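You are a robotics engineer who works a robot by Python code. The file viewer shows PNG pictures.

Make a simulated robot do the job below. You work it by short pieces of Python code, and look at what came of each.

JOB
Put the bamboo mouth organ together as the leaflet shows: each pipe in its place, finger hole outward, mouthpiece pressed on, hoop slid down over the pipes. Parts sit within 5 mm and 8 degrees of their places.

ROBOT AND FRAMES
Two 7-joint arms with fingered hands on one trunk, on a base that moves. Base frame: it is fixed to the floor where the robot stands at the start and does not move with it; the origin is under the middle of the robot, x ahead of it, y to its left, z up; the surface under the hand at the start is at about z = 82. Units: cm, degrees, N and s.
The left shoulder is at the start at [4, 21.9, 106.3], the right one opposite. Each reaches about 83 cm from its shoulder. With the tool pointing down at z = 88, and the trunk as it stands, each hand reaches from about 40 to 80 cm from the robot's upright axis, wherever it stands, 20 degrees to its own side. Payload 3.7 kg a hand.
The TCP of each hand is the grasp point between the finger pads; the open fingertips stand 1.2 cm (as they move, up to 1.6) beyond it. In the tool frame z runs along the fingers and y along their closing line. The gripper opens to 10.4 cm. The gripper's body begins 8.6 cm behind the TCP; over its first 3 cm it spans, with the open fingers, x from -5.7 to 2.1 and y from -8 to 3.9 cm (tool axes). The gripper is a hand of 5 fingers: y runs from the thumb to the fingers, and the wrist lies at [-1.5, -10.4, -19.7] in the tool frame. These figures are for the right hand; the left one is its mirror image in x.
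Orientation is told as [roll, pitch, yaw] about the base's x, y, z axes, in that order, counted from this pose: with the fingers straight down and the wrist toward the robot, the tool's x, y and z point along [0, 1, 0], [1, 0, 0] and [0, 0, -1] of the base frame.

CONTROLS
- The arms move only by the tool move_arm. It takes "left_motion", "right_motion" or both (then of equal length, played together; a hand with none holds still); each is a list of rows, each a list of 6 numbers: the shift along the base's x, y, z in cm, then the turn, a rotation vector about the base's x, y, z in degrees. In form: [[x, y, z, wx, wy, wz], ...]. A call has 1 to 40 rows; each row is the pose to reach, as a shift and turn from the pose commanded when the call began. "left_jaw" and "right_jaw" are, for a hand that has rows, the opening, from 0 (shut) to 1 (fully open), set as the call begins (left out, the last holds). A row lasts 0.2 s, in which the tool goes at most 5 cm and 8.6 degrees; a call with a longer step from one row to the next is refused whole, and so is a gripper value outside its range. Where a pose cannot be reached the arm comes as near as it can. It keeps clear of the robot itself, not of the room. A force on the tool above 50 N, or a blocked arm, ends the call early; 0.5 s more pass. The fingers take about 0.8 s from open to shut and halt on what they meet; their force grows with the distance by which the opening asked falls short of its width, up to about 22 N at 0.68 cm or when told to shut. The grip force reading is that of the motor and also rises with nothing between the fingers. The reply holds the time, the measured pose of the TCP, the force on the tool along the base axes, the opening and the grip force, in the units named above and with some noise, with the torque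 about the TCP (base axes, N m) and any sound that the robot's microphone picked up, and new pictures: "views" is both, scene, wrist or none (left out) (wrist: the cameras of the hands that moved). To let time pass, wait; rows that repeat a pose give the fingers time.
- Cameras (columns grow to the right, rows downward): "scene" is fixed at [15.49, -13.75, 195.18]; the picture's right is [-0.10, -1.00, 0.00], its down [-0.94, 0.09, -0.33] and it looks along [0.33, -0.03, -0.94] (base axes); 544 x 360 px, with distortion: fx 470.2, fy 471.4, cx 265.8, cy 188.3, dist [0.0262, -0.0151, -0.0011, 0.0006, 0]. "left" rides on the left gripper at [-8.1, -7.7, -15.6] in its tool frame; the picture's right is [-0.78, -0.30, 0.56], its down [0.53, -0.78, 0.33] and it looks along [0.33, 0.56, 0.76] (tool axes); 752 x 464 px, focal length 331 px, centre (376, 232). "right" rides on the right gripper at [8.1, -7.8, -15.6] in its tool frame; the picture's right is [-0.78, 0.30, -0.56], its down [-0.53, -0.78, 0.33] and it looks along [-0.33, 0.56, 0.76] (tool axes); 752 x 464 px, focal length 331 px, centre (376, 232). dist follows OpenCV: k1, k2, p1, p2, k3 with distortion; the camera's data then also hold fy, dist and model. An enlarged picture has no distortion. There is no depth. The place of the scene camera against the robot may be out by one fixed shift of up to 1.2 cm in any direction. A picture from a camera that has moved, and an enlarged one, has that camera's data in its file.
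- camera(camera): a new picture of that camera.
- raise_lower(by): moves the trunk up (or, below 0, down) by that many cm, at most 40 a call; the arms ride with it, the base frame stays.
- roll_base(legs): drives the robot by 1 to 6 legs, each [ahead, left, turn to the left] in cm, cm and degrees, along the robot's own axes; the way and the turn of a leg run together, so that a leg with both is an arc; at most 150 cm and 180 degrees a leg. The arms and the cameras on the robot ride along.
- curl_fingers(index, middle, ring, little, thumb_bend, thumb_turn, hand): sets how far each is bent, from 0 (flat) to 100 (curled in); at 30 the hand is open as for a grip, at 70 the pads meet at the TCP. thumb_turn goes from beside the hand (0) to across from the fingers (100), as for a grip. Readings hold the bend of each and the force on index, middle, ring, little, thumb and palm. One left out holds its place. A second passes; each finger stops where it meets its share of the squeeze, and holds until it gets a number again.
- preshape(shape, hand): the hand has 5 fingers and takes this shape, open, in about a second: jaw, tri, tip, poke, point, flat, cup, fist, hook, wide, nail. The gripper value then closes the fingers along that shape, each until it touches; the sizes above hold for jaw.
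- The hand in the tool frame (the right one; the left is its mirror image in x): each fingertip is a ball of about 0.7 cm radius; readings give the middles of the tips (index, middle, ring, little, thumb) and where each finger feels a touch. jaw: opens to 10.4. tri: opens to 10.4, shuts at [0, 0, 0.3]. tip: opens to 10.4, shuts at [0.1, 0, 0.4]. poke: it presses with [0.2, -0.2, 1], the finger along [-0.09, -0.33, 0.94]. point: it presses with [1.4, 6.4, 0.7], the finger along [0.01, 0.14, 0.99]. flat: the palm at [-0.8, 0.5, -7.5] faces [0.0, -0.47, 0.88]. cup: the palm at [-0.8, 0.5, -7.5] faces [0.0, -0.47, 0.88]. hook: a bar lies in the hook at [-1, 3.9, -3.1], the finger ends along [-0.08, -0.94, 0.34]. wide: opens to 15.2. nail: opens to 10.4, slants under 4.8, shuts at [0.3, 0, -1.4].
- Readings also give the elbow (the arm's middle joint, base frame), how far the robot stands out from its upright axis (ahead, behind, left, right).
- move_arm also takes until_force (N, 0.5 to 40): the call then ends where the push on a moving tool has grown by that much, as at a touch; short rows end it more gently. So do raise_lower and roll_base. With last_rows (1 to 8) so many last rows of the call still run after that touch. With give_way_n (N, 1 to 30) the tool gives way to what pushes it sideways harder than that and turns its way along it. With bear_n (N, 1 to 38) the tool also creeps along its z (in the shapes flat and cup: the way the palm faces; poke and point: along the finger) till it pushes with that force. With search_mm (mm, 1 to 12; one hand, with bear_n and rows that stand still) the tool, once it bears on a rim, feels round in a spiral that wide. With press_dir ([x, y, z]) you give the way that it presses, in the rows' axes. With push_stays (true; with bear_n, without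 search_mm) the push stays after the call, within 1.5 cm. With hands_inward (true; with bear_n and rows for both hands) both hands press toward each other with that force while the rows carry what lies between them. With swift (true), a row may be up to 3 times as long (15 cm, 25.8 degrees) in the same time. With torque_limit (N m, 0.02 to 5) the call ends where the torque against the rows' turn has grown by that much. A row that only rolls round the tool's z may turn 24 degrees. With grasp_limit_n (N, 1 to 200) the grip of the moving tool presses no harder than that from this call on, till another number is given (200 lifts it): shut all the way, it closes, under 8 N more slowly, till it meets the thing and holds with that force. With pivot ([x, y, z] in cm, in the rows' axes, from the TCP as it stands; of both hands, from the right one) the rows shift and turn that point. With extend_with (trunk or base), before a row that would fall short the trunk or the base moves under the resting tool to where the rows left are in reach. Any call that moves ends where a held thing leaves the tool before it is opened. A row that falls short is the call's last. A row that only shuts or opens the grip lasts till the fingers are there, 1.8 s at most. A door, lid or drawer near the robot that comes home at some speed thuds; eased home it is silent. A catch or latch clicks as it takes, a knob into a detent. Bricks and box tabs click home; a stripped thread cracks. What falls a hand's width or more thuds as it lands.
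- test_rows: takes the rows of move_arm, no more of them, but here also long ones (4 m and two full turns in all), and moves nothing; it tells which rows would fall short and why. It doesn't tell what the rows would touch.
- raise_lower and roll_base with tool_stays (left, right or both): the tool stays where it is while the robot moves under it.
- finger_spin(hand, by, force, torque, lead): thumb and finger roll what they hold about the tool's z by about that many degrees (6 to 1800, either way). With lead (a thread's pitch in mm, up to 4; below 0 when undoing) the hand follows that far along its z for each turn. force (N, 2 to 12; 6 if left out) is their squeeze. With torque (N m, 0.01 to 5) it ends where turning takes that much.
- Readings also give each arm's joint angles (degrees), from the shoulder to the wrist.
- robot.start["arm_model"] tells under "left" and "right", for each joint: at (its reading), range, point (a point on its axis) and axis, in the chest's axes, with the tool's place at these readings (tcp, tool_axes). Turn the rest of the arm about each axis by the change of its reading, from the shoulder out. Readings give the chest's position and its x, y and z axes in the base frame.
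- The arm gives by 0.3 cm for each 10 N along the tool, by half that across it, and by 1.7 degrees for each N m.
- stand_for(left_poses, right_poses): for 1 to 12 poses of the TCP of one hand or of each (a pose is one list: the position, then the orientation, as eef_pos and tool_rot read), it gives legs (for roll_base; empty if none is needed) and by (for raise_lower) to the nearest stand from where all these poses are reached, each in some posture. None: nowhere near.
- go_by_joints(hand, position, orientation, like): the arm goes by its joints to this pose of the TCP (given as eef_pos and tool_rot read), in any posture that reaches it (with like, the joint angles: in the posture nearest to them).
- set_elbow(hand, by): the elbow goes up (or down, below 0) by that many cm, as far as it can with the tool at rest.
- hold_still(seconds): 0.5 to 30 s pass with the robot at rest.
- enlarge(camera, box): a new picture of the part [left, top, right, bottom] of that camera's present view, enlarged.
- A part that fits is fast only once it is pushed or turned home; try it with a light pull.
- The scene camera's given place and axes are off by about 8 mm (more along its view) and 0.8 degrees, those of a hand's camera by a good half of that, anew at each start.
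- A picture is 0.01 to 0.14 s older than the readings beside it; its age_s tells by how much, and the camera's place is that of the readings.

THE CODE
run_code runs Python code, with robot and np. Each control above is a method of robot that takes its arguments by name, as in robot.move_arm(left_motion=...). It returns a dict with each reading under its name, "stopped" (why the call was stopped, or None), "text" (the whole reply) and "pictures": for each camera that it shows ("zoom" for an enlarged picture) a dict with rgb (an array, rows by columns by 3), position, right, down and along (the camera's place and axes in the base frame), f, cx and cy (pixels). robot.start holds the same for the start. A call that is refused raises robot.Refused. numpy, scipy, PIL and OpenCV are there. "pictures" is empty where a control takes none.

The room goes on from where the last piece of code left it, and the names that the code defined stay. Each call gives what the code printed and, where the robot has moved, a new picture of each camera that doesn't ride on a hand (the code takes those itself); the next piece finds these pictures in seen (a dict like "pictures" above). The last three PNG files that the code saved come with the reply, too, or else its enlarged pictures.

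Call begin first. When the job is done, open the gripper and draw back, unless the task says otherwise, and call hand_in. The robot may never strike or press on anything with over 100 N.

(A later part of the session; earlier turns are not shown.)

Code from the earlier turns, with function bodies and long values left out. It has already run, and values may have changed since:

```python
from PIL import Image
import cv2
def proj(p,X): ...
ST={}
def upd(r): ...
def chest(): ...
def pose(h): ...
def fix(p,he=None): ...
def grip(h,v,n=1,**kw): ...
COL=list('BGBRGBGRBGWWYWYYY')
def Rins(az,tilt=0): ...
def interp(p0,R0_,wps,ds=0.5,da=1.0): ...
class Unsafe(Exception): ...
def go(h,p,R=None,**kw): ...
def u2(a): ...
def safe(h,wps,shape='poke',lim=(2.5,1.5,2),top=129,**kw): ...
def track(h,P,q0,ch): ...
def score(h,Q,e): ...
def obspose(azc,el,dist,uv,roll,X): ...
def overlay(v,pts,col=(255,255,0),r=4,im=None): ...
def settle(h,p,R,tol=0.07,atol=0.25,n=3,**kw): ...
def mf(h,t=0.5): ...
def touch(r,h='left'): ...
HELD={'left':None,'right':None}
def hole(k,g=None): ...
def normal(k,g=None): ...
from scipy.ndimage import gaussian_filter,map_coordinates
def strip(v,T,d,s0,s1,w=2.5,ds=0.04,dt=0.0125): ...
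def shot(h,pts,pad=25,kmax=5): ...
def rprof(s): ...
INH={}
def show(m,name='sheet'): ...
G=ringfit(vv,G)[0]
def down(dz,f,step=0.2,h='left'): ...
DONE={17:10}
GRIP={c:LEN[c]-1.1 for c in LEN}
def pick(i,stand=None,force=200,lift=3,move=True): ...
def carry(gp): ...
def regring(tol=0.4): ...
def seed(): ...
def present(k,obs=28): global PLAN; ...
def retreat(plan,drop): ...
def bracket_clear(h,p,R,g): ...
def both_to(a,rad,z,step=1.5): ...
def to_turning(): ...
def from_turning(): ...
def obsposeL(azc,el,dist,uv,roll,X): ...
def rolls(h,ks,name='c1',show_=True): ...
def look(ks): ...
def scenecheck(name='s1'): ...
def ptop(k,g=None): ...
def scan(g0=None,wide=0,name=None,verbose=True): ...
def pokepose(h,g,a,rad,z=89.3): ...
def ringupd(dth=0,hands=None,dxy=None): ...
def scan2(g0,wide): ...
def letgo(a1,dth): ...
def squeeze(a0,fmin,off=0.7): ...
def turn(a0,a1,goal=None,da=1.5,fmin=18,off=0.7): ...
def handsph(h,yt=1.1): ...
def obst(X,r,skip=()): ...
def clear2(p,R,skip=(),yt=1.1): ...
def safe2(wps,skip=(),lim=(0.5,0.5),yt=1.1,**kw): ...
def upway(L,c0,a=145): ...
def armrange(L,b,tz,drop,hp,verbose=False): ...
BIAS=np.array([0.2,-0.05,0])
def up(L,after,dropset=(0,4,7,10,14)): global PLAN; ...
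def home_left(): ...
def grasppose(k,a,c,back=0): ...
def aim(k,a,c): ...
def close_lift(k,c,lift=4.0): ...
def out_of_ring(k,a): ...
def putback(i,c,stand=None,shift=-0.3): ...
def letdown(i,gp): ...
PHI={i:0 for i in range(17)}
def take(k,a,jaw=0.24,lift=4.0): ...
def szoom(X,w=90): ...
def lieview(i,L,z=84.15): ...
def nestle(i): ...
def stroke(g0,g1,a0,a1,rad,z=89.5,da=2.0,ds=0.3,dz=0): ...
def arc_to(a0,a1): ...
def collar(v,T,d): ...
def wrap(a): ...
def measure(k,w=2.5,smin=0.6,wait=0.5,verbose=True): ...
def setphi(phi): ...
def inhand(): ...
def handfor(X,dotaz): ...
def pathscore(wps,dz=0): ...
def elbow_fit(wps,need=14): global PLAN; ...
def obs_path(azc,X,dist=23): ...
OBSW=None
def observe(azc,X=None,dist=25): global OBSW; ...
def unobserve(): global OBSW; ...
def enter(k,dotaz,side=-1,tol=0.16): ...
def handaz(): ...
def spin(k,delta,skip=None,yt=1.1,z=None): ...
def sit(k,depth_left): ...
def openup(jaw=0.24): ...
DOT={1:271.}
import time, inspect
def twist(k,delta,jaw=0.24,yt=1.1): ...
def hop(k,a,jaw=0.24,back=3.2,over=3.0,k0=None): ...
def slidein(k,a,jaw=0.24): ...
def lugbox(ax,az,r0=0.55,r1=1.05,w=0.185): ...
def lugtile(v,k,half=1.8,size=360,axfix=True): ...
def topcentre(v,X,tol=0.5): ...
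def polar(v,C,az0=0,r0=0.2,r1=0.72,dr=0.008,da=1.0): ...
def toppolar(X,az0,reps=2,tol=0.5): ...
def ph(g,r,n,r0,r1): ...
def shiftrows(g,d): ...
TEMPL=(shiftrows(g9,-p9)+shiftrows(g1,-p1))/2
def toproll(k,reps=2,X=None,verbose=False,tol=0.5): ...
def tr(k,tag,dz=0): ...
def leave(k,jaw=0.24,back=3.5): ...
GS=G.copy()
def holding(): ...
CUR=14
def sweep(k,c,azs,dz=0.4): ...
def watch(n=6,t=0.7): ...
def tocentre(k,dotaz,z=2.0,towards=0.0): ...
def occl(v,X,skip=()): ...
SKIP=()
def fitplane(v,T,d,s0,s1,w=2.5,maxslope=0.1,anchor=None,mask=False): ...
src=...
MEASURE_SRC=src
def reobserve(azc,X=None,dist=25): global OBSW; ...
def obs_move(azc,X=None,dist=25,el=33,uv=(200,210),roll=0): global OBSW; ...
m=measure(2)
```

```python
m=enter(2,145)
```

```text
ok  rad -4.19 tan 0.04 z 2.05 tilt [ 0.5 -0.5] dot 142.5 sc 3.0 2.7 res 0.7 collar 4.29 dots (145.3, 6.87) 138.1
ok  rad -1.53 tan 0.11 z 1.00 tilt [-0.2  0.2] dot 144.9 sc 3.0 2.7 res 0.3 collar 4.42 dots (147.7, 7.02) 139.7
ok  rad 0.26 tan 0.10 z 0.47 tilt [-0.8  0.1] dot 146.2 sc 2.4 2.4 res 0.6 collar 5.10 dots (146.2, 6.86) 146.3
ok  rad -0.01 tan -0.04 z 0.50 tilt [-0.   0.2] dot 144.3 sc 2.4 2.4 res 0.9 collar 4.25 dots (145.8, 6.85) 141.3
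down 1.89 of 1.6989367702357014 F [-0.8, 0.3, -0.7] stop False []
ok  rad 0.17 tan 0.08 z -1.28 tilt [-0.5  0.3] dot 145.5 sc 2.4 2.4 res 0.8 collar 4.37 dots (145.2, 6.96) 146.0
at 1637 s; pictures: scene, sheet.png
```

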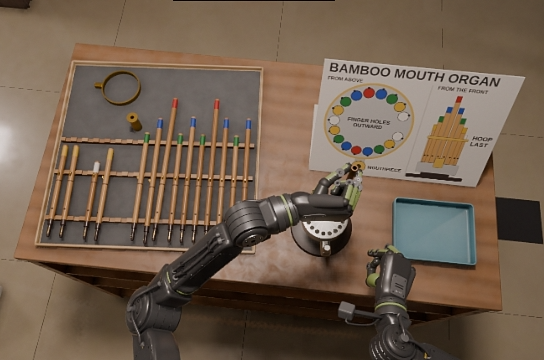

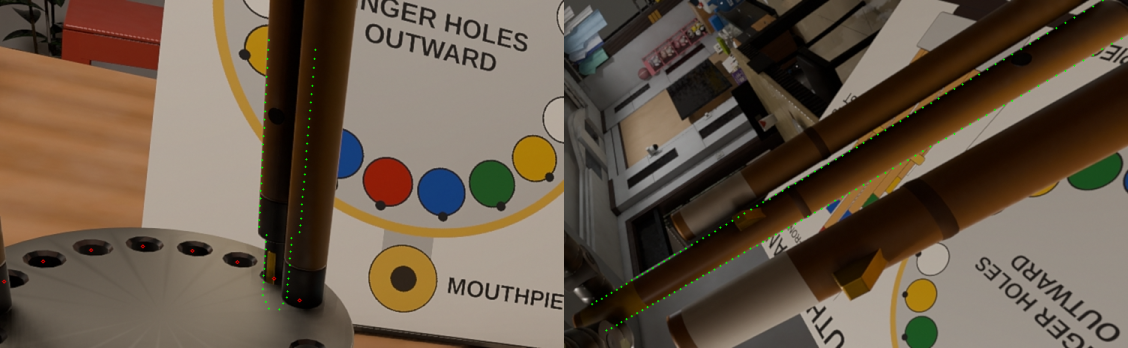

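```python
def toproll(k,reps=2,X=None,verbose=False,tol=0.5,expect=0,span=40):
    o=toppolar(ptop(k) if X is None else X,normal(k),reps,tol)
    if o is None: return None
    g,r,C,rb=o;cc=np.fft.irfft((np.fft.rfft(g,axis=1)*np.conj(np.fft.rfft(TEMPL,axis=1))).sum(0),3600)*10/np.linalg.norm(g)/np.linalg.norm(TEMPL)
    A=wrap(np.arange(3600)/10);j=np.where(np.abs(wrap(A-expect))<span,cc,-1).argmax();roll=A[j];far=np.abs(wrap(A-roll))>10;p16,a16=ph(g,r,16,0.55,0.62);p12,a12=ph(g,r,12,0.38,0.43)
    out=dict(roll=round(float(roll),1),cc=round(float(cc[j]),2),other=(round(float(cc[far].max()),2),round(float(A[far][cc[far].argmax()]))),p16=round(float((p16-roll+11.25)%22.5-11.25+roll),1),p12=round(float((p12-14.5-roll+15)%30-15+roll),1),off=np.round((C-ptop(k))[:2],2).tolist())
    if verbose: print('top',k,out)
    return out
def readroll(k,dz=0.0,tag=''):
    ex=wrap(DOT[k]-normal(k));o=toproll(k,X=ptop(k)+[0,0,dz],expect=ex);print('   ',tag,'expect',round(ex,1),o)
    if o and o['cc']>0.5 and abs(wrap(o['roll']-ex))<16: DOT[k]=(normal(k)+o['roll'])%360;return True
    return False
def regrip(k,a,jaw=0.24):
    sit(k,0.35);openup(jaw);readroll(k,0,'open');spin(k,a-handaz(),yt=0.7+5.2*jaw);i=close_lift(k,COL[DONE[k]],0.35);DONE[k]=i;readroll(k,0.35,'regripped')
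def finish(k,jaw=0.24,tol=1.2):
    for it in range(3):
        if not readroll(k,0.35,'fine'): print('NO TOP READING');break
        e=wrap(DOT[k]-normal(k))
        if abs(e)<tol: break
        DOT[k]+=spin(k,-e)
    sit(k,0.35);openup(jaw);readroll(k,0,'released')
def twist_cw(k,amin=113,amax=205,jaw=0.24):
    for it in range(4):
        rem=-((DOT[k]-normal(k)+15)%360-15);av=handaz()-amin
        if -rem<=av: DOT[k]+=spin(k,rem);holding();break
        if av>8: DOT[k]+=spin(k,-av);holding();rem+=av
        regrip(k,min(amax,amin-rem+20),jaw)
    finish(k,jaw)
def lower(k,m):
    r=down(m['e'][2]+2.93-0.4,3,0.2);DONE[k]=CUR;DOT[k]=m['dot'];print('left above seat',round(pose('left')[0][2]-(88.62+HELD['left']),2))
lower(2,m);unobserve();G[:]=GS;readroll(2,0.4,'entered')
```

```text
down 1.20 of 1.2489323195957658 F [-0.1, 0.2, 0.0] stop False []
left above seat 0.28
    entered expect -160.3 None
at 1645 s; pictures: scene, 2668_zoom.png, 2669_zoom.png
```

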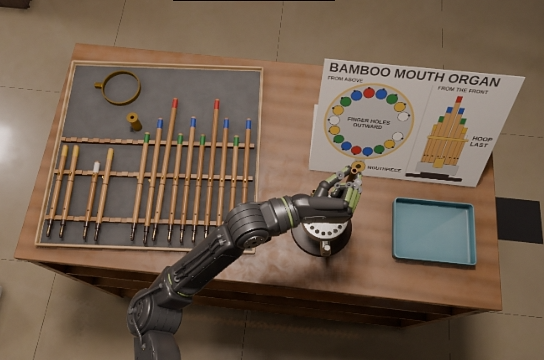

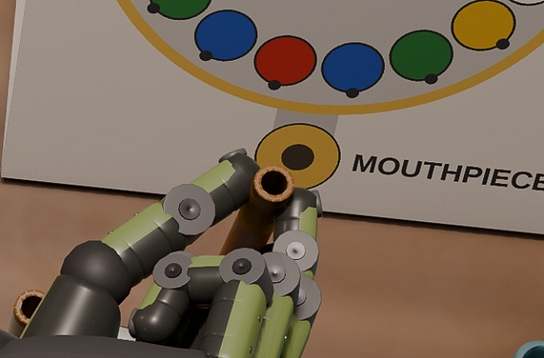

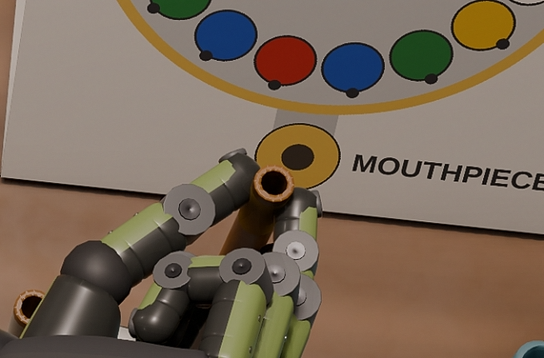

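```python
def topcentre(v,X,tol=0.6):
    q=fix(v);st=0.025;ax=np.arange(-tol-0.7,tol+0.7001,st);P=X+np.stack(np.meshgrid(ax,ax,indexing='ij')+(np.zeros((len(ax),)*2),),-1)
    uv=proj(q,P.reshape(-1,3)).reshape(len(ax),len(ax),2).astype(np.float32)-0.5;im=np.log(cv2.remap(np.asarray(v['rgb'])[...,0].astype(np.float32),uv[...,0],uv[...,1],cv2.INTER_LINEAR,borderMode=cv2.BORDER_REPLICATE)+15)
    kx=np.arange(-0.6,0.6001,st);rr=np.hypot(*np.meshgrid(kx,kx));K=((rr>0.44)&(rr<0.56))/((rr>0.44)&(rr<0.56)).sum()-(rr<0.37)/(rr<0.37).sum()
    S=cv2.filter2D(im,-1,K.astype(np.float32));S[np.hypot(*np.meshgrid(ax,ax))>tol]=-9;i,j=np.unravel_index(S.argmax(),S.shape)
    return P[i,j] if S[i,j]>0.9 else None
readroll(2,0.3,'entered');toproll(1,verbose=True);toproll(9,verbose=True)
```

```text
entered expect -160.3 {'roll': -160.4, 'cc': 0.73, 'other': (0.7, 110), 'p16': -160.6, 'p12': -160.2, 'off': [-0.2, -0.02]}
top 9 {'roll': 25.3, 'cc': 0.12, 'other': (0.17, 116), 'p16': 35.3, 'p12': 27.6, 'off': [0.12, 0.1]}
at 1645 s; pictures: 2674_zoom.png, 2675_zoom.png, 2676_zoom.png
```

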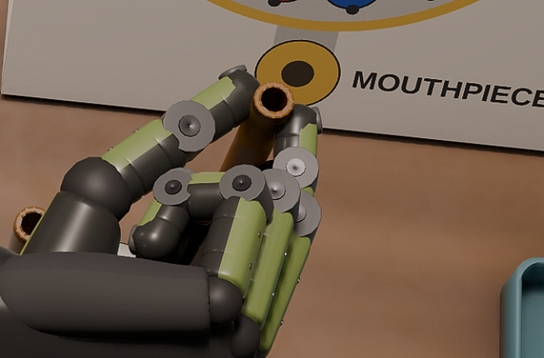

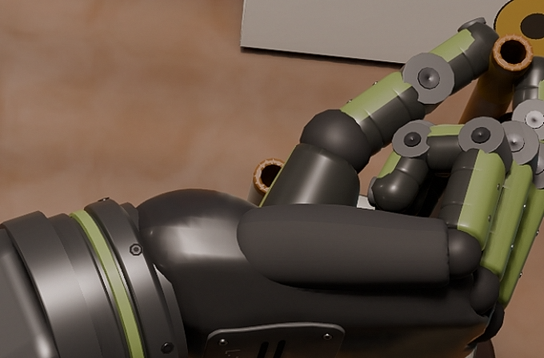

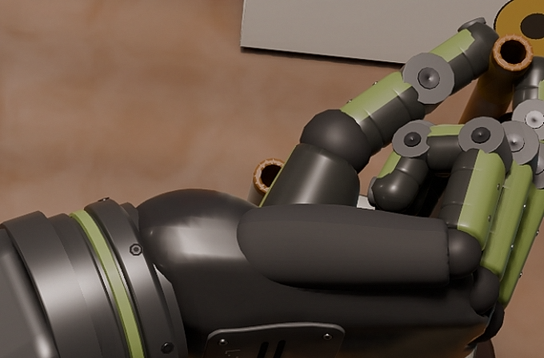

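```python
print([round(clear2(*w,(2,),1.95)[0],2) for w in sweep(2,'Y',range(110,215,10),0)])
twist_cw(2,amin=115)
print(handaz(),DOT)
```

```text
[np.float64(0.99), np.float64(0.73), np.float64(0.55), np.float64(0.74), np.float64(1.31), np.float64(1.81), np.float64(2.28), np.float64(2.39), np.float64(2.52), np.float64(2.66), np.float64(2.53)]
down 0.15 of 0.7 F [-0.9, -0.1, 0.3] stop True []
seat force [-0.06 -0.3   1.01] height vs nominal -0.02
    open expect 173.7 {'roll': 170.7, 'cc': 0.67, 'other': (0.63, 81), 'p16': 171.0, 'p12': 170.8, 'off': [0.04, -0.04]}
grip 0.87 22.1 ['left_touch: [[-0.1, 0.7, 0.28], -, -, -, [-0.06, -0.46, 0.39]]'] [-0.3, 0.4, 0.4]
down -0.37 of -0.35 F [-0.6, 0.8, 0.2] stop False []
    regripped expect 170.7 {'roll': 171.9, 'cc': 0.71, 'other': (0.64, 82), 'p16': 171.9, 'p12': 171.9, 'off': [0.07, -0.14]}
down 0.36 of 0.7 F [0.5, -0.1, 1.0] stop True []
seat force [-0.18 -0.08  0.87] height vs nominal -0.13
    open expect 82.0 {'roll': 82.2, 'cc': 0.7, 'other': (0.63, 172), 'p16': 82.3, 'p12': 82.6, 'off': [0.03, -0.05]}
grip 0.75 22.3 ['left_touch: [[-0.12, 0.64, 0.39], -, -, -, [-0.07, -0.59, 0.31]]'] [-0.2, 0.2, 1.7]
down -0.22 of -0.35 F [0.0, -0.6, 0.1] stop False []
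    regripped expect 82.2 {'roll': 83.6, 'cc': 0.74, 'other': (0.66, -6), 'p16': 83.4, 'p12': 83.4, 'off': [-0.11, -0.04]}
    fine expect 0.2 {'roll': -0.6, 'cc': 0.73, 'other': (0.65, 89), 'p16': -0.8, 'p12': -0.6, 'off': [0.05, -0.13]}
down 0.09 of 0.7 F [-0.4, 0.5, 2.5] stop True []
seat force [0.28 0.14 1.51] height vs nominal -0.04
    released expect -0.6 {'roll': -3.3, 'cc': 0.7, 'other': (0.62, 87), 'p16': -3.5, 'p12': -3.3, 'off': [0.03, -0.03]}
121.38899954978265 {1: np.float64(286.0), 9: np.float64(85.6036641533485), 2: np.float64(302.48827056943804)}
at 1700 s; pictures: scene, 2742_zoom.png, 2747_zoom.png, 2748_zoom.png
```

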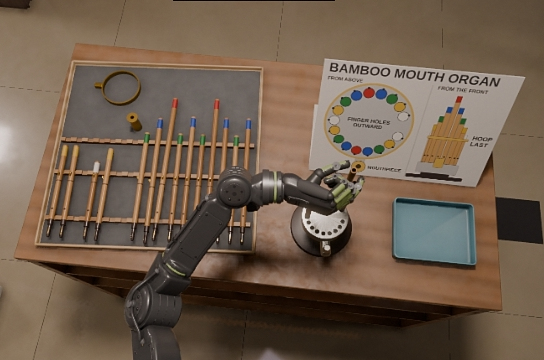

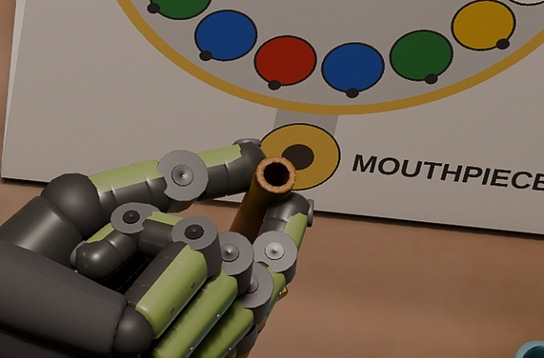

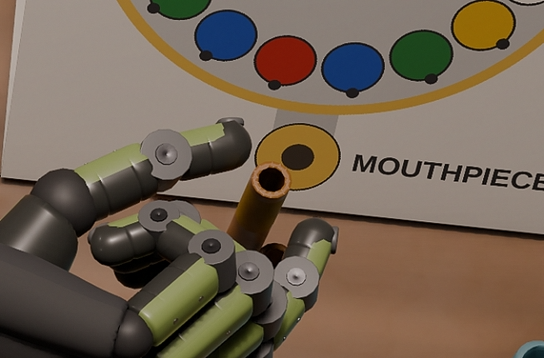

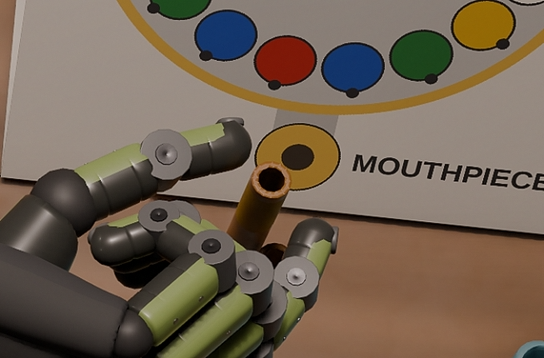

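```python
def trim(k,jaw=0.24,tol=2.0,n=3):
    for it in range(n):
        if abs(wrap(DOT[k]-normal(k)))<=tol: break
        i=close_lift(k,COL[DONE[k]],0.35);DONE[k]=i;finish(k,jaw,tol=0.8)
    return wrap(DOT[k]-normal(k))
def survey(ks=None):
    out={}
    for k in sorted(DONE) if ks is None else ks:
        o=toproll(k);out[k]=o and (o['roll'],o['cc'],*o['off'])
        if o and o['cc']>0.5: DOT[k]=normal(k)+o['roll']
    print('rolls',out);return out
print(trim(2));leave(2);ringupd();GS=G.copy();survey()
```

```text
grip 0.55 22.1 ['left_touch: [[-0.16, 0.91, -1.51], -, -, -, -]'] [1.3, -2.8, 0.5]
Traceback (most recent call last):
  File "code142", line 12, in <module>
    print(trim(2));leave(2);ringupd();GS=G.copy();survey()
          ~~~~^^^
  File "code142", line 4, in trim
    i=close_lift(k,COL[DONE[k]],0.35);DONE[k]=i;finish(k,jaw,tol=0.8)
  File "code103", line 3, in close_lift
    r=grip('left',0.0,grasp_limit_n=8,n=1);r=grip('left',0.0,grasp_limit_n=200,n=3);print('grip',ST['left_opening'],ST['left_grasp_force'],touch(r),ST['left_contact_force']);holding()
                                                                                                                                                                              ~~~~~~~^^
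  File "code133", line 3, in holding
    if min(f[0],f[4])<8 or not 1.55<w<2.9: raise Unsafe('grip lost? %s %s %s'%(f,ST['left_opening'],w))
                                           ^^^^^^^^^^^^^^^^^^^^^^^^^^^^^^^^^^^^^^^^^^^^^^^^^^^^^^^^^^^^
Unsafe: grip lost? [0.9, 0.0, 0.1, 0.0, 0.0, 0.0] 0.55 0.9400000000000001
at 1703 s; pictures: scene
```

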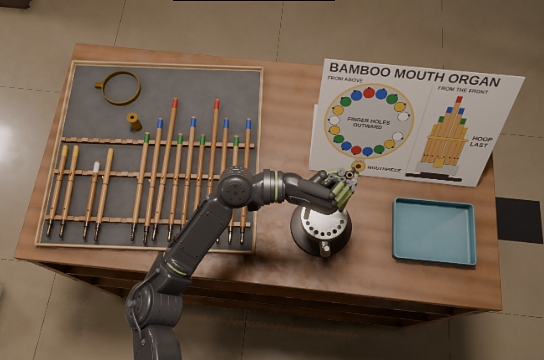

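```python
print(pose('left'),ST['left_fingertips'],ST['left_contact_force'])
z=szoom(np.r_[G[:2],104],120);Image.fromarray(cv2.resize(overlay(z,np.vstack([hole(np.arange(1,18))]+[ptop(k) for k in DONE]),(255,0,0),2),None,fx=2,fy=2,interpolation=cv2.INTER_CUBIC)).save('c1.png')
v=shot('left',[ptop(2),hole(2),hole(9),hole(13)]);Image.fromarray(overlay(v,np.vstack([hole(np.arange(1,18))]+[ptop(k) for k in DONE]),(255,0,0),2)).save('c2.png')
v=shot('right',[ptop(2),hole(2),hole(9)-[0,0,10],hole(13)]);Image.fromarray(overlay(v,np.vstack([hole(np.arange(1,18))]+[ptop(k) for k in DONE]),(255,0,0),2)).save('c3.png')
```

```text
(array([ 47.3 , -33.42, 111.37]), array([[ 0.02, -0.85,  0.52],
       [-0.03, -0.52, -0.85],
       [ 1.  ,  0.01, -0.04]])) [[-0.23, 0.4, 0.21], [0.79, -0.19, -5.86], [2.56, -0.5, -6.54], [3.69, -0.53, -6.99], [-0.04, -0.54, -0.02]] [1.3, -2.8, 0.5]
at 1703 s; pictures: c1.png, c2.png, c3.png
```

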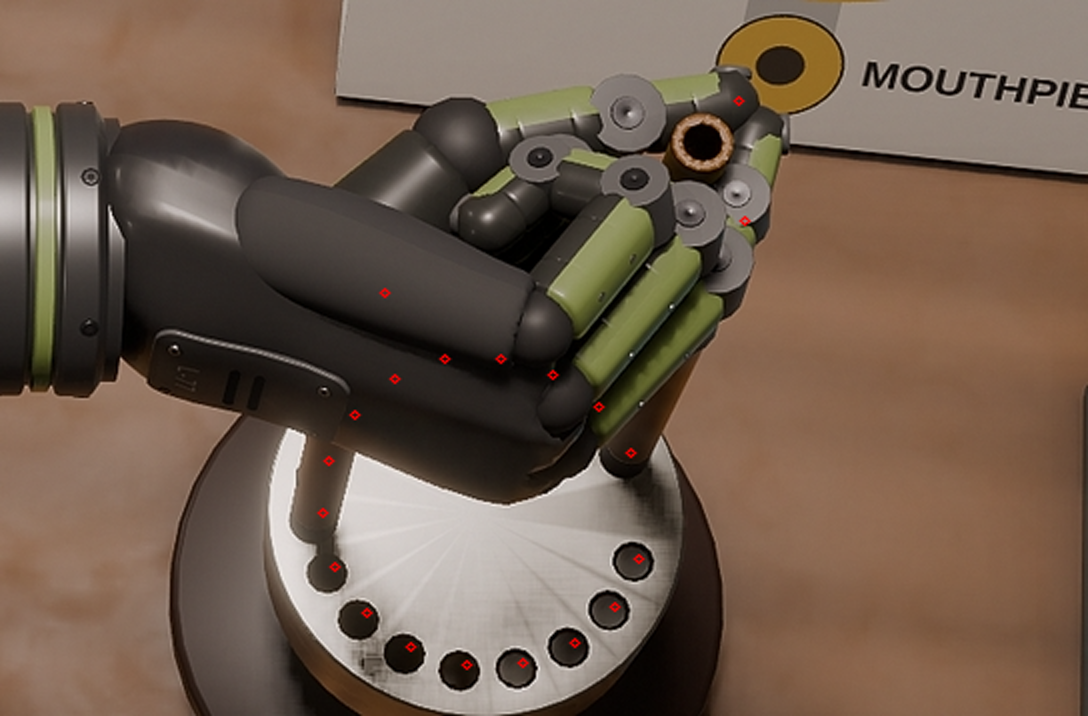

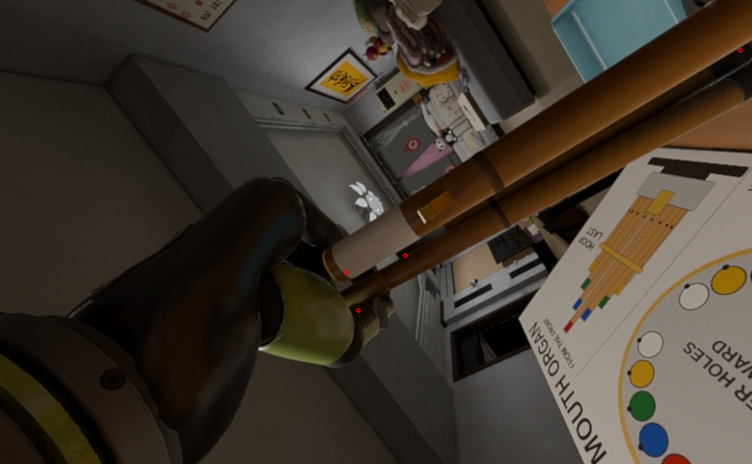

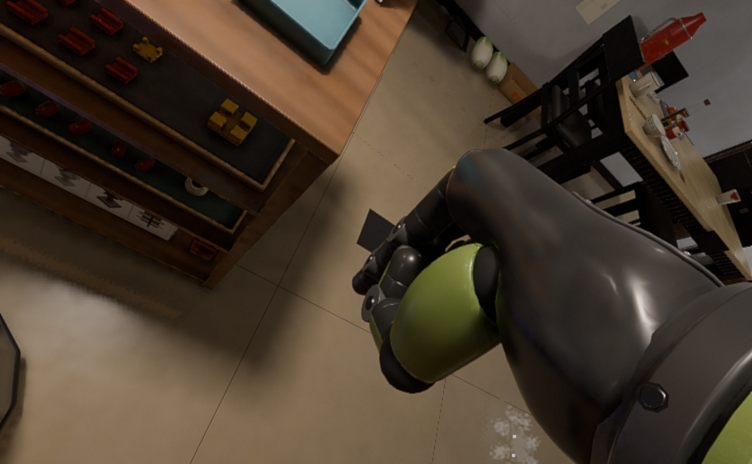

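```python
C=topcentre(szoom(ptop(2)),ptop(2),1.8);D=ptop(2)+[0.03,-0.03,0]-C;print('to plumb',D)
upd(robot.move_arm(left_motion=[[float(D[0]*j/10),float(D[1]*j/10),0,0,0,0] for j in range(1,11)]))
print('F',mf('left'),ST['left_finger forces'])
C=topcentre(szoom(ptop(2)),ptop(2),1.8);print('top off',C-ptop(2))
z=szoom(np.r_[G[:2],104],120);Image.fromarray(cv2.resize(overlay(z,np.vstack([hole(np.arange(1,18))]+[ptop(k) for k in DONE]),(255,0,0),2),None,fx=2,fy=2,interpolation=cv2.INTER_CUBIC)).save('c1.png')
```

```text
to plumb [ 0.88 -0.95  0.  ]
F [-0.31 -0.95  0.14] [2.2, 0.0, 0.0, 0.1, 0.0, 0.0]
top off [-0.28  0.42  0.  ]
at 1706 s; pictures: scene, c1.png
```

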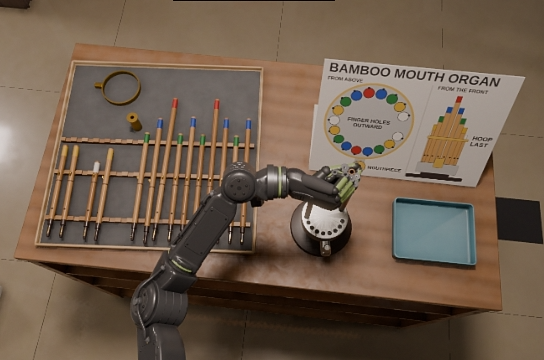

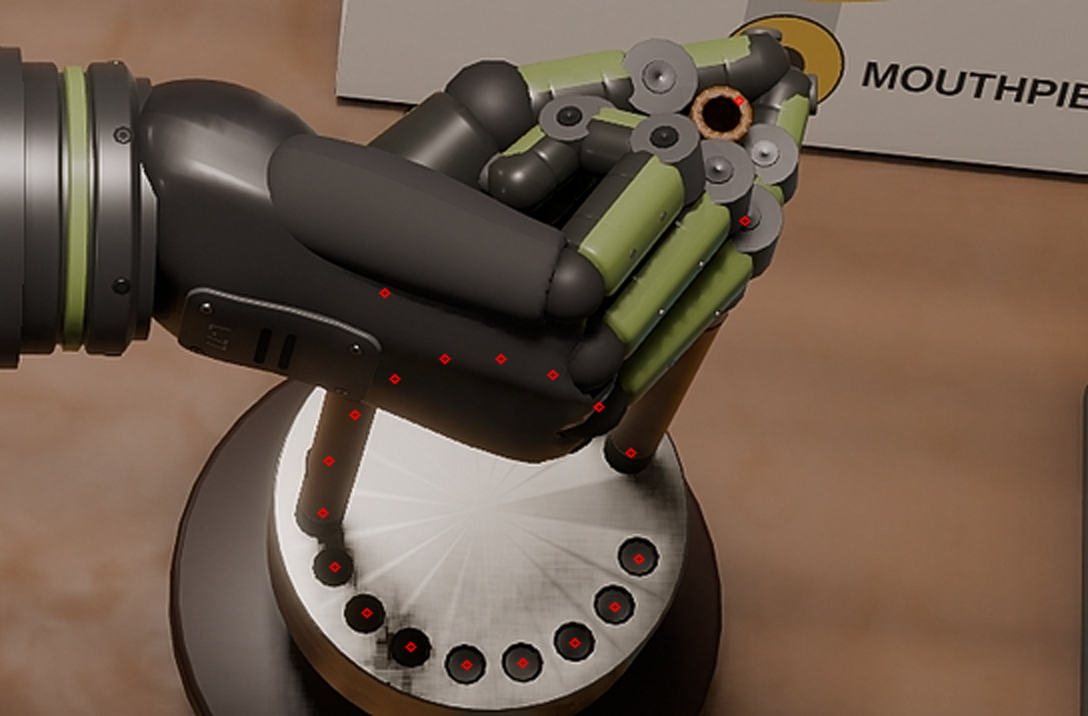

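```python
grip('left',0.24,grasp_limit_n=4);HELD['left']=None;print(mf('left'),ST['left_finger forces'],ST['left_fingertips'])
o=toproll(2,verbose=True,span=180)
p,R=pose('left');print('pipe in tool frame',R.T@(ptop(2)+np.r_[o['off'],0]-p))
print('before, at the failed grip',R.T@(ptop(2)+np.r_[o['off'],0]-np.array([47.3,-33.42,111.37])))
z=szoom(np.r_[G[:2],104],120);Image.fromarray(cv2.resize(overlay(z,np.vstack([hole(np.arange(1,18))]+[ptop(k) for k in DONE]),(255,0,0),2),None,fx=2,fy=2,interpolation=cv2.INTER_CUBIC)).save('c1.png')
```

```text
[-0.16 -0.26 -0.13] [0.0, 0.1, 0.0, 0.1, 0.0, 0.0] [[0.04, 2.01, 0.32], [0.84, -0.37, -4.72], [2.49, -0.72, -5.62], [3.65, -0.7, -6.22], [0.01, -2.0, 0.26]]
top 2 {'roll': -12.0, 'cc': 0.73, 'other': (0.63, 78), 'p16': -12.5, 'p12': -11.8, 'off': [0.09, 0.04]}
pipe in tool frame [ 1.12  0.34 -1.11]
before, at the failed grip [ 1.2  -0.11 -0.14]
at 1708 s; pictures: scene, c1.png
```

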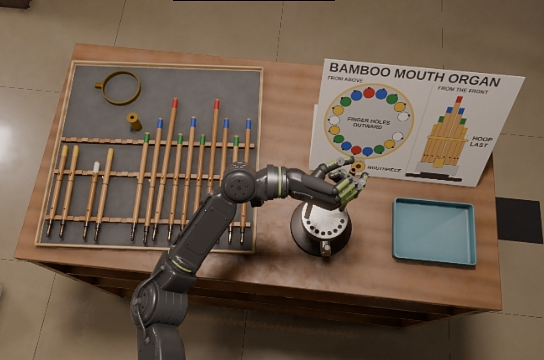

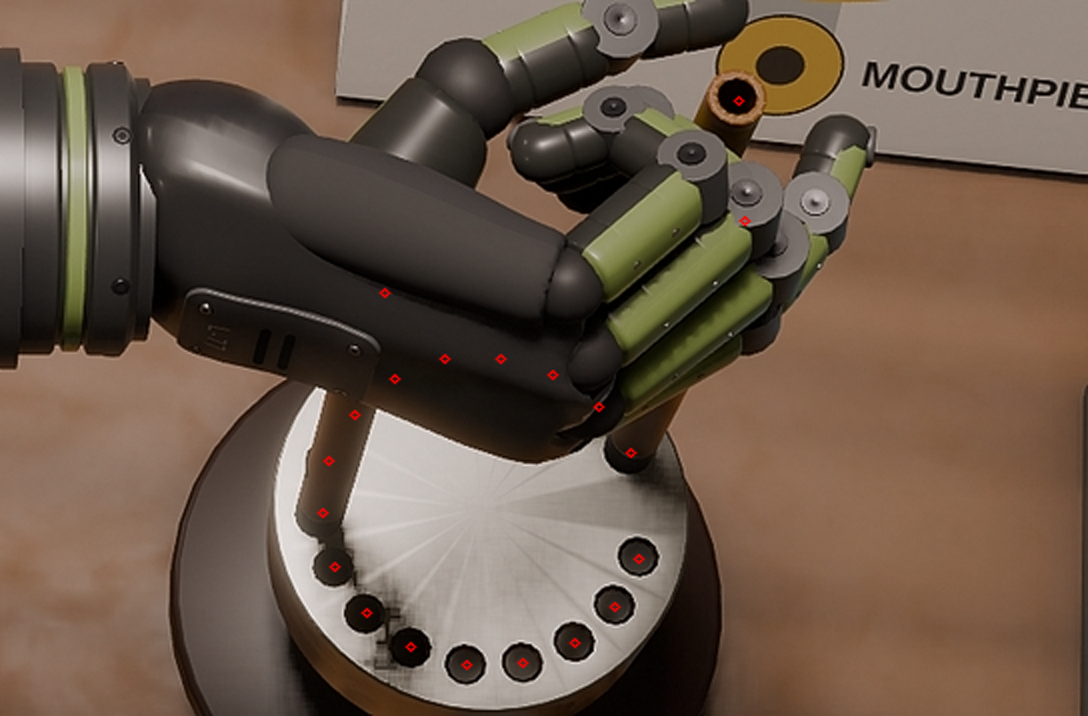

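```python
DOT[2]=normal(2)-12
P=[]
for _ in range(8): upd(robot.hold_still(seconds=0.5));P.append(pose('left')[0])
print(np.round(P,2),np.std(P,0))
a=handaz();p,R=grasppose(2,a,'Y');print(go('left',p,R,step=0.5)['stopped'])
for it in range(4):
    P=[]
    for _ in range(2): upd(robot.hold_still(seconds=0.5));P.append(pose('left')[0])
    d=p-np.mean(P,0);print(np.round(P-p,2).tolist())
    upd(robot.move_arm(left_motion=[[float(x) for x in np.r_[d,0,0,0]]]*2))
Image.fromarray(cv2.resize(np.asarray(szoom(ptop(2))['rgb']),None,fx=2,fy=2,interpolation=cv2.INTER_CUBIC)).save('c1.png')
```

```text
[[ 48.2  -34.02 111.41]
 [ 48.2  -34.02 111.41]
 [ 48.2  -34.02 111.41]
 [ 48.2  -34.02 111.41]
 [ 48.2  -34.02 111.41]
 [ 48.2  -34.02 111.41]
 [ 48.2  -34.02 111.41]
 [ 48.2  -34.02 111.41]] [0. 0. 0.]
None
[[-0.0, -0.11, -0.1], [-0.0, -0.12, -0.09]]
[[0.04, -0.04, -0.06], [0.04, -0.04, -0.07]]
[[0.02, 0.05, 0.02], [0.03, 0.05, 0.02]]
[[0.02, 0.04, 0.02], [0.02, 0.04, 0.02]]
at 1719 s; pictures: scene, c1.png
```

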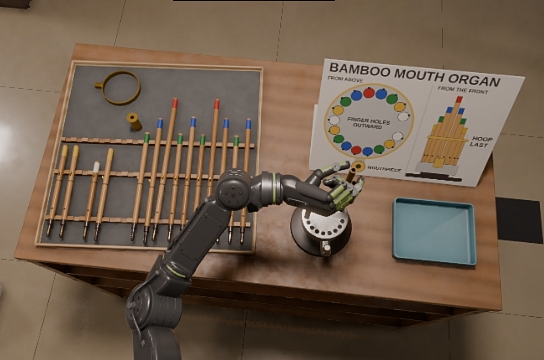

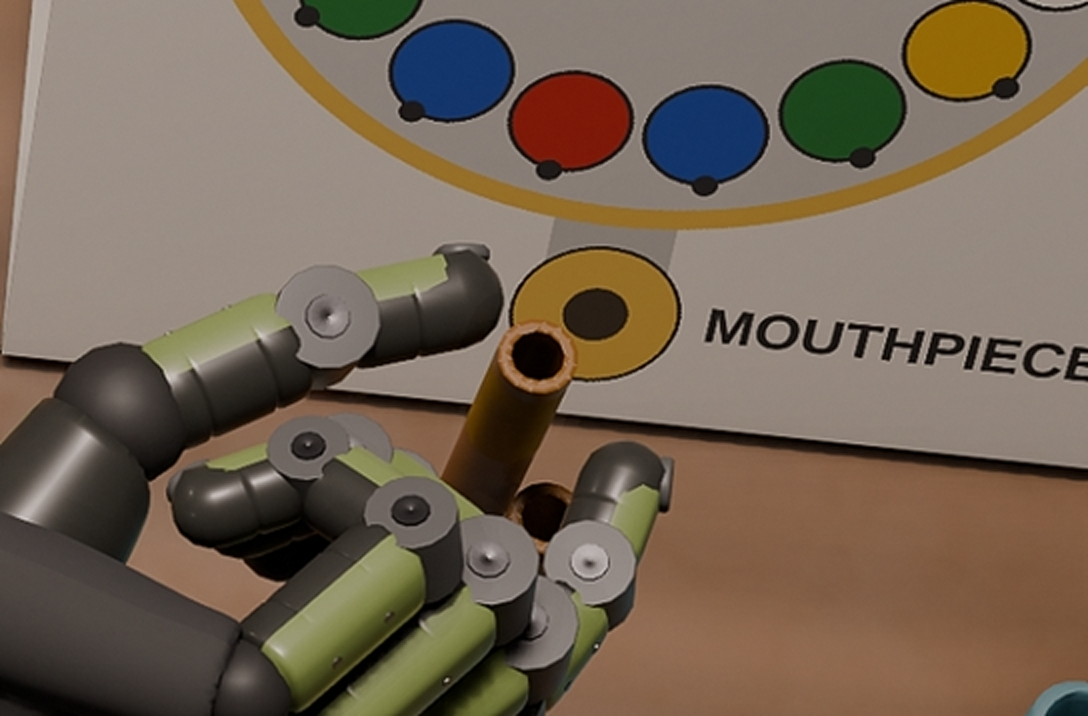

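```python
def centre_on(k,c,dz=0):
    a=handaz();p,R=grasppose(k,a,c);p=p+[0,0,dz]
    e=settle('left',p,R,tol=0.08,atol=0.6,n=4)
    if abs(e[0]@R[:,2])>0.14: e=settle('left',p,R,tol=0.08,atol=0.6,n=3)
    if abs(e[0]@R[:,2])>0.16: raise Unsafe('not centred %s'%e[0])
def close_lift(k,c,lift=4.0):
    centre_on(k,c)
    r=grip('left',0.0,grasp_limit_n=5,n=1);r=upd(robot.hold_still(seconds=0.5));t=np.array(ST['left_fingertips']);print('soft',ST['left_finger forces'][0],ST['left_finger forces'][4],round(t[0,1]-t[4,1],2),touch(r))
    if t[0,1]-t[4,1]<1.6 or min(ST['left_finger forces'][0],ST['left_finger forces'][4])<1.5: raise Unsafe('soft grip missed')
    r=grip('left',0.0,grasp_limit_n=200,n=3);print('grip',ST['left_opening'],touch(r),ST['left_contact_force']);holding()
    r=down(-lift,5,0.3)
    if r['stopped']: raise Unsafe('stuck in the socket')
    HELD['left']=GRIP[c];INH.clear();i=DONE.pop(k);holding();return i
print(trim(2))
```

```text
soft 4.1 4.1 2.32 ['left_touch: [[-0.08, 0.61, 0.36], -, -, -, [0.06, -0.74, 0.18]]']
grip 0.87 ['left_touch: [[-0.13, 0.55, 0.19], -, -, -, [0.01, -0.63, 0.11]]'] [0.5, -0.3, 1.5]
down -0.20 of -0.35 F [-0.2, -0.3, 0.1] stop False []
    fine expect -12.0 {'roll': -10.9, 'cc': 0.74, 'other': (0.65, 79), 'p16': -10.9, 'p12': -10.9, 'off': [-0.23, 0.13]}
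    fine expect 0.1 {'roll': 0.0, 'cc': 0.78, 'other': (0.69, 90), 'p16': -0.3, 'p12': 0.2, 'off': [-0.27, 0.15]}
down 0.39 of 0.7 F [-0.7, -1.1, 1.9] stop True []
seat force [0.13 0.13 1.98] height vs nominal -0.23
    released expect 0.0 {'roll': -1.6, 'cc': 0.73, 'other': (0.68, 88), 'p16': -1.8, 'p12': -1.4, 'off': [0.09, 0.02]}
-1.6000000000000227
at 1732 s; pictures: scene, 2809_zoom.png, 2814_zoom.png, 2815_zoom.png
```

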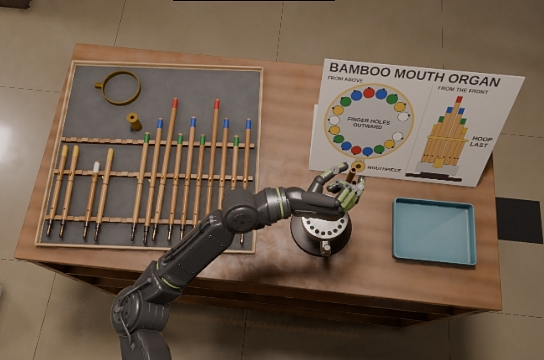

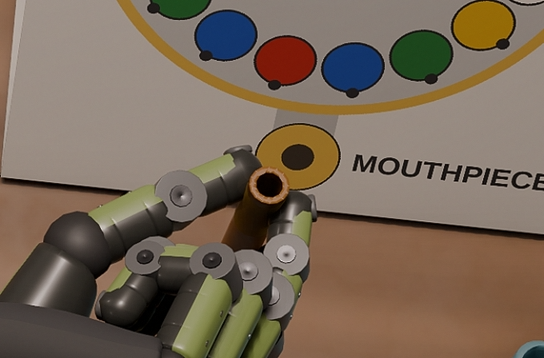

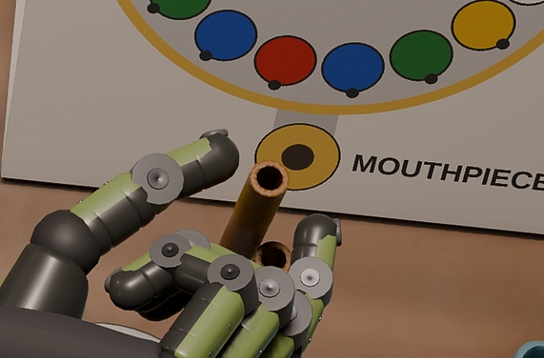

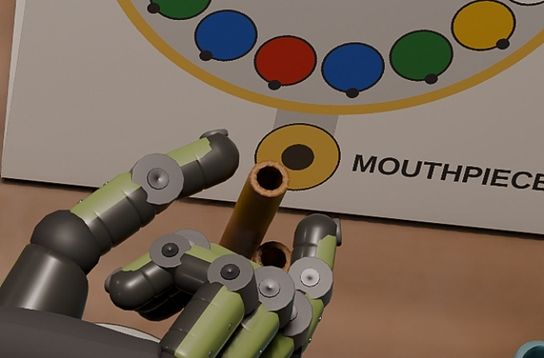

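```python
def grasppose(k,a,c,back=0):
    return hole(k)+BIAS+[0,0,GRIP[c]-2.93]+(0.43+back)*u2(a),Rins(a-180)
def close_lift(k,c,lift=4.0,force=None):
    force=force or(200 if lift>1 else 13);centre_on(k,c)
    r=grip('left',0.0,grasp_limit_n=5,n=1);r=upd(robot.hold_still(seconds=0.5));t=np.array(ST['left_fingertips']);t1=touch(r)
    if t[0,1]-t[4,1]<1.6 or min(ST['left_finger forces'][0],ST['left_finger forces'][4])<1.5: raise Unsafe('soft grip missed %s'%t1)
    r=grip('left',0.0,grasp_limit_n=force,n=3);print('grip',ST['left_finger forces'][0],touch(r),ST['left_contact_force']);holding()
    r=down(-lift,5,0.3)
    if r['stopped']: raise Unsafe('stuck in the socket')
    HELD['left']=GRIP[c];INH.clear();i=DONE.pop(k);holding();return i
def fetch(i,stand=None):
    global CUR
    gp=pick(i,stand);setphi(PHI[i]);CUR=i;carry(gp);watch(2)
leave(2);ringupd();GS=G.copy();survey()
fetch(12)
```

```text
ring [ 44.92 -29.97  91.55   4.08 -93.75] n 19 {9: 2.2}
rolls {1: (-1.9, 0.44, -0.0, -0.04), 2: (-1.7, 0.7, 0.02, -0.04), 9: (-2.9, 0.84, 0.02, 0.0)}
base [6.91, 24.4, -48.4]
lateral -0.0 score 2.53 open 1.49
down 1.10 of 1.109999999999991 F [0.4, -0.7, -0.4] stop False []
depth 0.41 [] [0.0, 0.0, 0.1, 0.0, 0.1, 0.0]
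grip 0.43 0.93 21.9 ['left_touch: [[-0.17, 0.62, 0.31], -, -, -, [-0.13, -0.63, 0.22]]']
lifted 0.94 [19.0, 0.1, 0.0, 0.1, 18.9, 0.1] ['left_touch: [[-0.23, 0.57, 0.35], -, -, -, [0.02, -0.64, 0.2]]'] (-2.47, 2.69)
base [-15.39, -15.9, -24.1]
thumb-index x [0.08, -0.38] width 2.08
at 1767 s; pictures: scene, s1.png, pick.png
```

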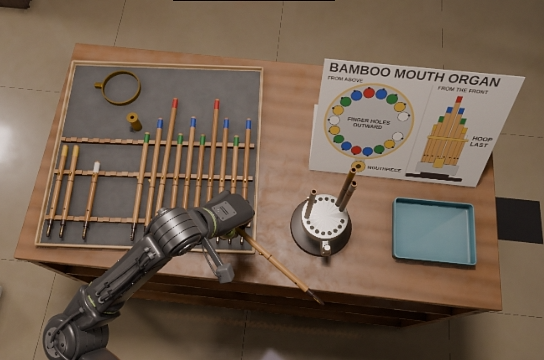

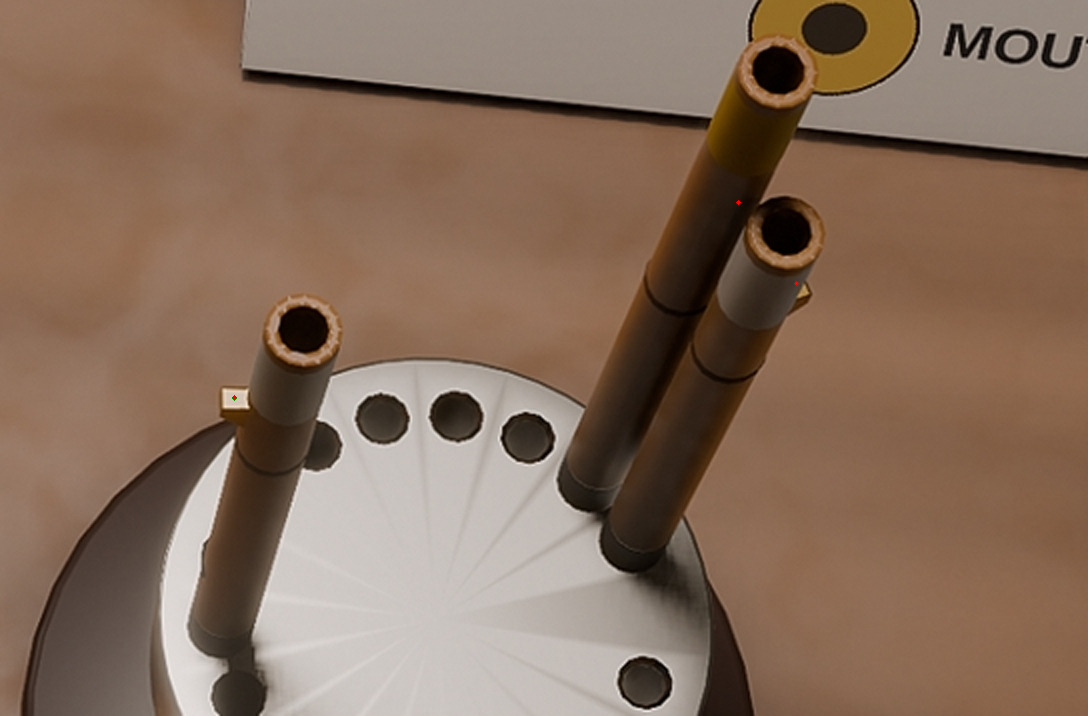

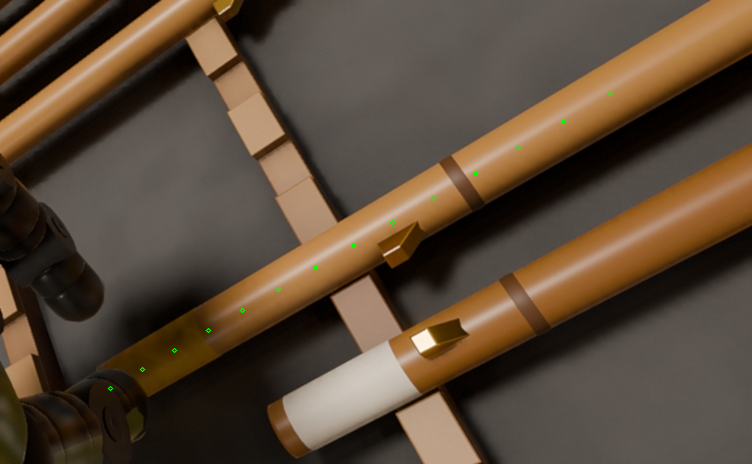

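```python
up(HELD['left'],sweep(8,'Y',[145],4)+sweep(8,'Y',[135,120,112,150]));holding();watch(4);seed()
observe(212);regring();seed()
tocentre(8,70);m=measure(8);show(m);print(handaz())
```

```text
drops [(15, 4), (14, 7), (8, 0), (3, 10), (3, 14)]
thumb-index x [-0.07, 0.0, 0.0, 0.0] width 2.04
seed -0.31 2.67
obs (13, 0, (200, 210), array([ 7.9 , 10.5 , 16.47]))
ring [ 44.91 -29.87  91.55   4.08 -93.69] n 12 err 0.38
seed -0.6 2.71
ok  rad -4.25 tan -0.76 z 1.93 tilt [-1.4  1.2] dot 79.0 sc 2.9 2.4 res 1.2 collar 4.39 dots None 79.0
126.88289279458358
at 1785 s; pictures: scene, sheet.png
```

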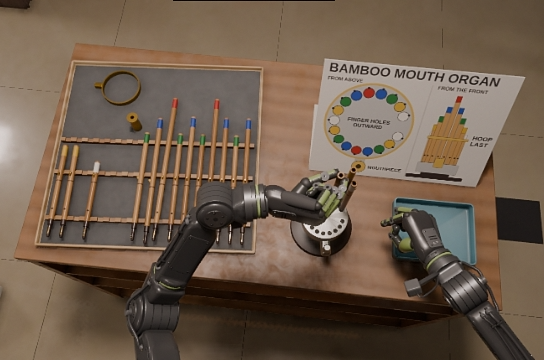

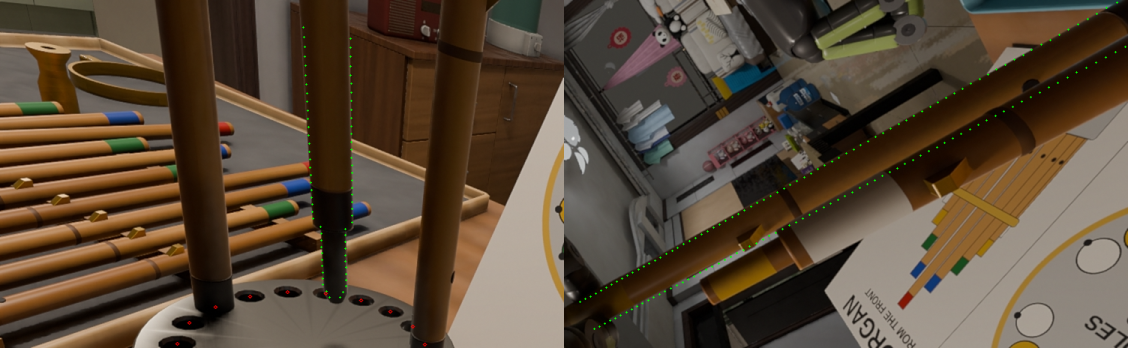

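```python
def topaz(set_=True):
    T,d=inhand();p,R=pose('left');X=p+R@[0,0,0.4]-BIAS+1.1*d;fa=np.degrees(np.arctan2(*(R@INH['f'])[1::-1]))
    o=toppolar(X,fa,2,0.7)
    if o is None: print('no top');return None
    g,r,C,rb=o;cc=np.fft.irfft((np.fft.rfft(g,axis=1)*np.conj(np.fft.rfft(TEMPL,axis=1))).sum(0),3600)*10/np.linalg.norm(g)/np.linalg.norm(TEMPL)
    A=wrap(np.arange(3600)/10);j=np.where(np.abs(A)<40,cc,-1).argmax();az=(fa+A[j])%360;print('top az %.1f (thought %.1f) cc %.2f best overall %.0f off %s'%(az,fa%360,cc[j],A[cc.argmax()],np.round(C-X,2)[:2]))
    if cc[j]<0.5: return None
    if set_: INH['f']=R.T@u2(az)
    return az
USEDOT=False
src=MEASURE_SRC.replace("if azs else None","if azs and USEDOT else None");exec(src)
topaz()
m=enter(8,normal(8)+2)
```

```text
top az 69.7 (thought 79.0) cc 0.71 best overall -9 off [-0.18  0.01]
ok  rad -4.26 tan -0.76 z 1.95 tilt [-1.4  1.3] dot 69.7(dr) sc 2.9 2.5 res 1.4 collar 4.27 dots None 77.8
ok  rad -1.43 tan -0.22 z 0.82 tilt [-1.6 -0. ] dot 68.5(dr) sc 2.9 2.1 res 0.6 collar 4.07 dots None None
ok  rad -0.69 tan 0.26 z 0.63 tilt [1.4 1.2] dot 68.2(dr) sc 2.4 2.2 res 1.3 collar 4.36 dots None 71.2
ok  rad 0.20 tan 0.21 z 0.40 tilt [ 0.5 -0.7] dot 68.1(dr) sc 2.3 2.3 res 0.5 collar 4.23 dots None 66.8
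ok  rad 0.07 tan 0.04 z 0.51 tilt [-0.  -0.2] dot 68.1(dr) sc 2.5 2.3 res 0.8 collar 4.35 dots None 70.0
down 1.65 of 1.7109506960681073 F [0.1, 0.4, -0.2] stop False []
ok  rad 0.09 tan -0.02 z -1.30 tilt [-0.1 -0.1] dot 68.1(dr) sc 2.3 2.2 res 1.5 collar 4.12 dots None 67.5
at 1795 s; pictures: scene, sheet.png
```

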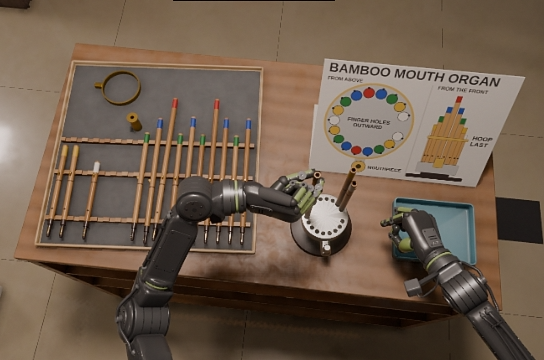

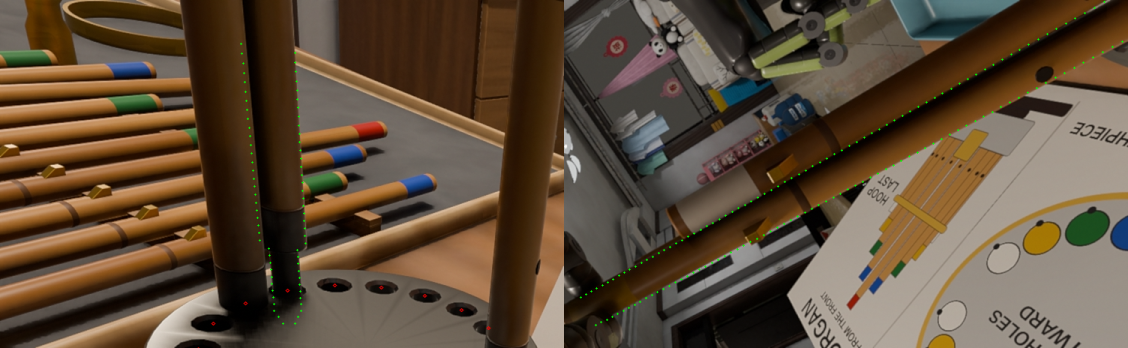

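```python
lower(8,m);G[:]=GS;finish(8);print(trim(8));unobserve();leave(8);ringupd();GS=G.copy();survey()
```

```text
down 1.29 of 1.230375787158919 F [0.3, 1.5, -0.7] stop False []
left above seat 0.37
    fine expect 1.9 {'roll': 2.7, 'cc': 0.78, 'other': (0.71, -87), 'p16': 2.6, 'p12': 3.0, 'off': [-0.14, 0.04]}
    fine expect -0.2 {'roll': -0.3, 'cc': 0.76, 'other': (0.66, -90), 'p16': -0.3, 'p12': 0.2, 'off': [-0.04, -0.08]}
down 0.47 of 0.7 F [-0.8, -0.2, 1.0] stop True []
seat force [-0.14 -0.11  1.27] height vs nominal -0.06
    released expect -0.3 {'roll': -2.2, 'cc': 0.78, 'other': (0.71, -92), 'p16': -2.0, 'p12': -2.0, 'off': [0.02, -0.02]}
grip 11.7 ['left_touch: [[-0.09, 0.61, 0.29], -, -, -, [-0.1, -0.62, 0.28]]'] [0.8, 0.2, 0.8]
down -0.40 of -0.35 F [0.1, -0.1, -1.2] stop False []
    fine expect -2.2 {'roll': -2.0, 'cc': 0.76, 'other': (0.71, -92), 'p16': -1.9, 'p12': -1.9, 'off': [-0.12, 0.06]}
    fine expect 0.3 {'roll': 0.7, 'cc': 0.76, 'other': (0.7, -89), 'p16': 0.7, 'p12': 0.7, 'off': [0.13, -0.08]}
down 0.44 of 0.7 F [0.2, 0.4, 1.8] stop True []
seat force [-0.4   0.17  1.97] height vs nominal -0.03
    released expect 0.7 {'roll': 1.6, 'cc': 0.81, 'other': (0.72, -88), 'p16': 1.8, 'p12': 1.9, 'off': [0.03, -0.01]}
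1.5999999999999943
ring [ 44.92 -29.97  91.55   4.08 -93.77] n 19 {9: 2.3, 8: 6.9}
rolls {1: (-1.9, 0.34, -0.01, -0.04), 2: (-1.8, 0.71, 0.02, -0.04), 8: (1.6, 0.81, 0.03, -0.01), 9: (-2.7, 0.69, 0.03, -0.0)}
at 1832 s; pictures: scene, s1.png
```

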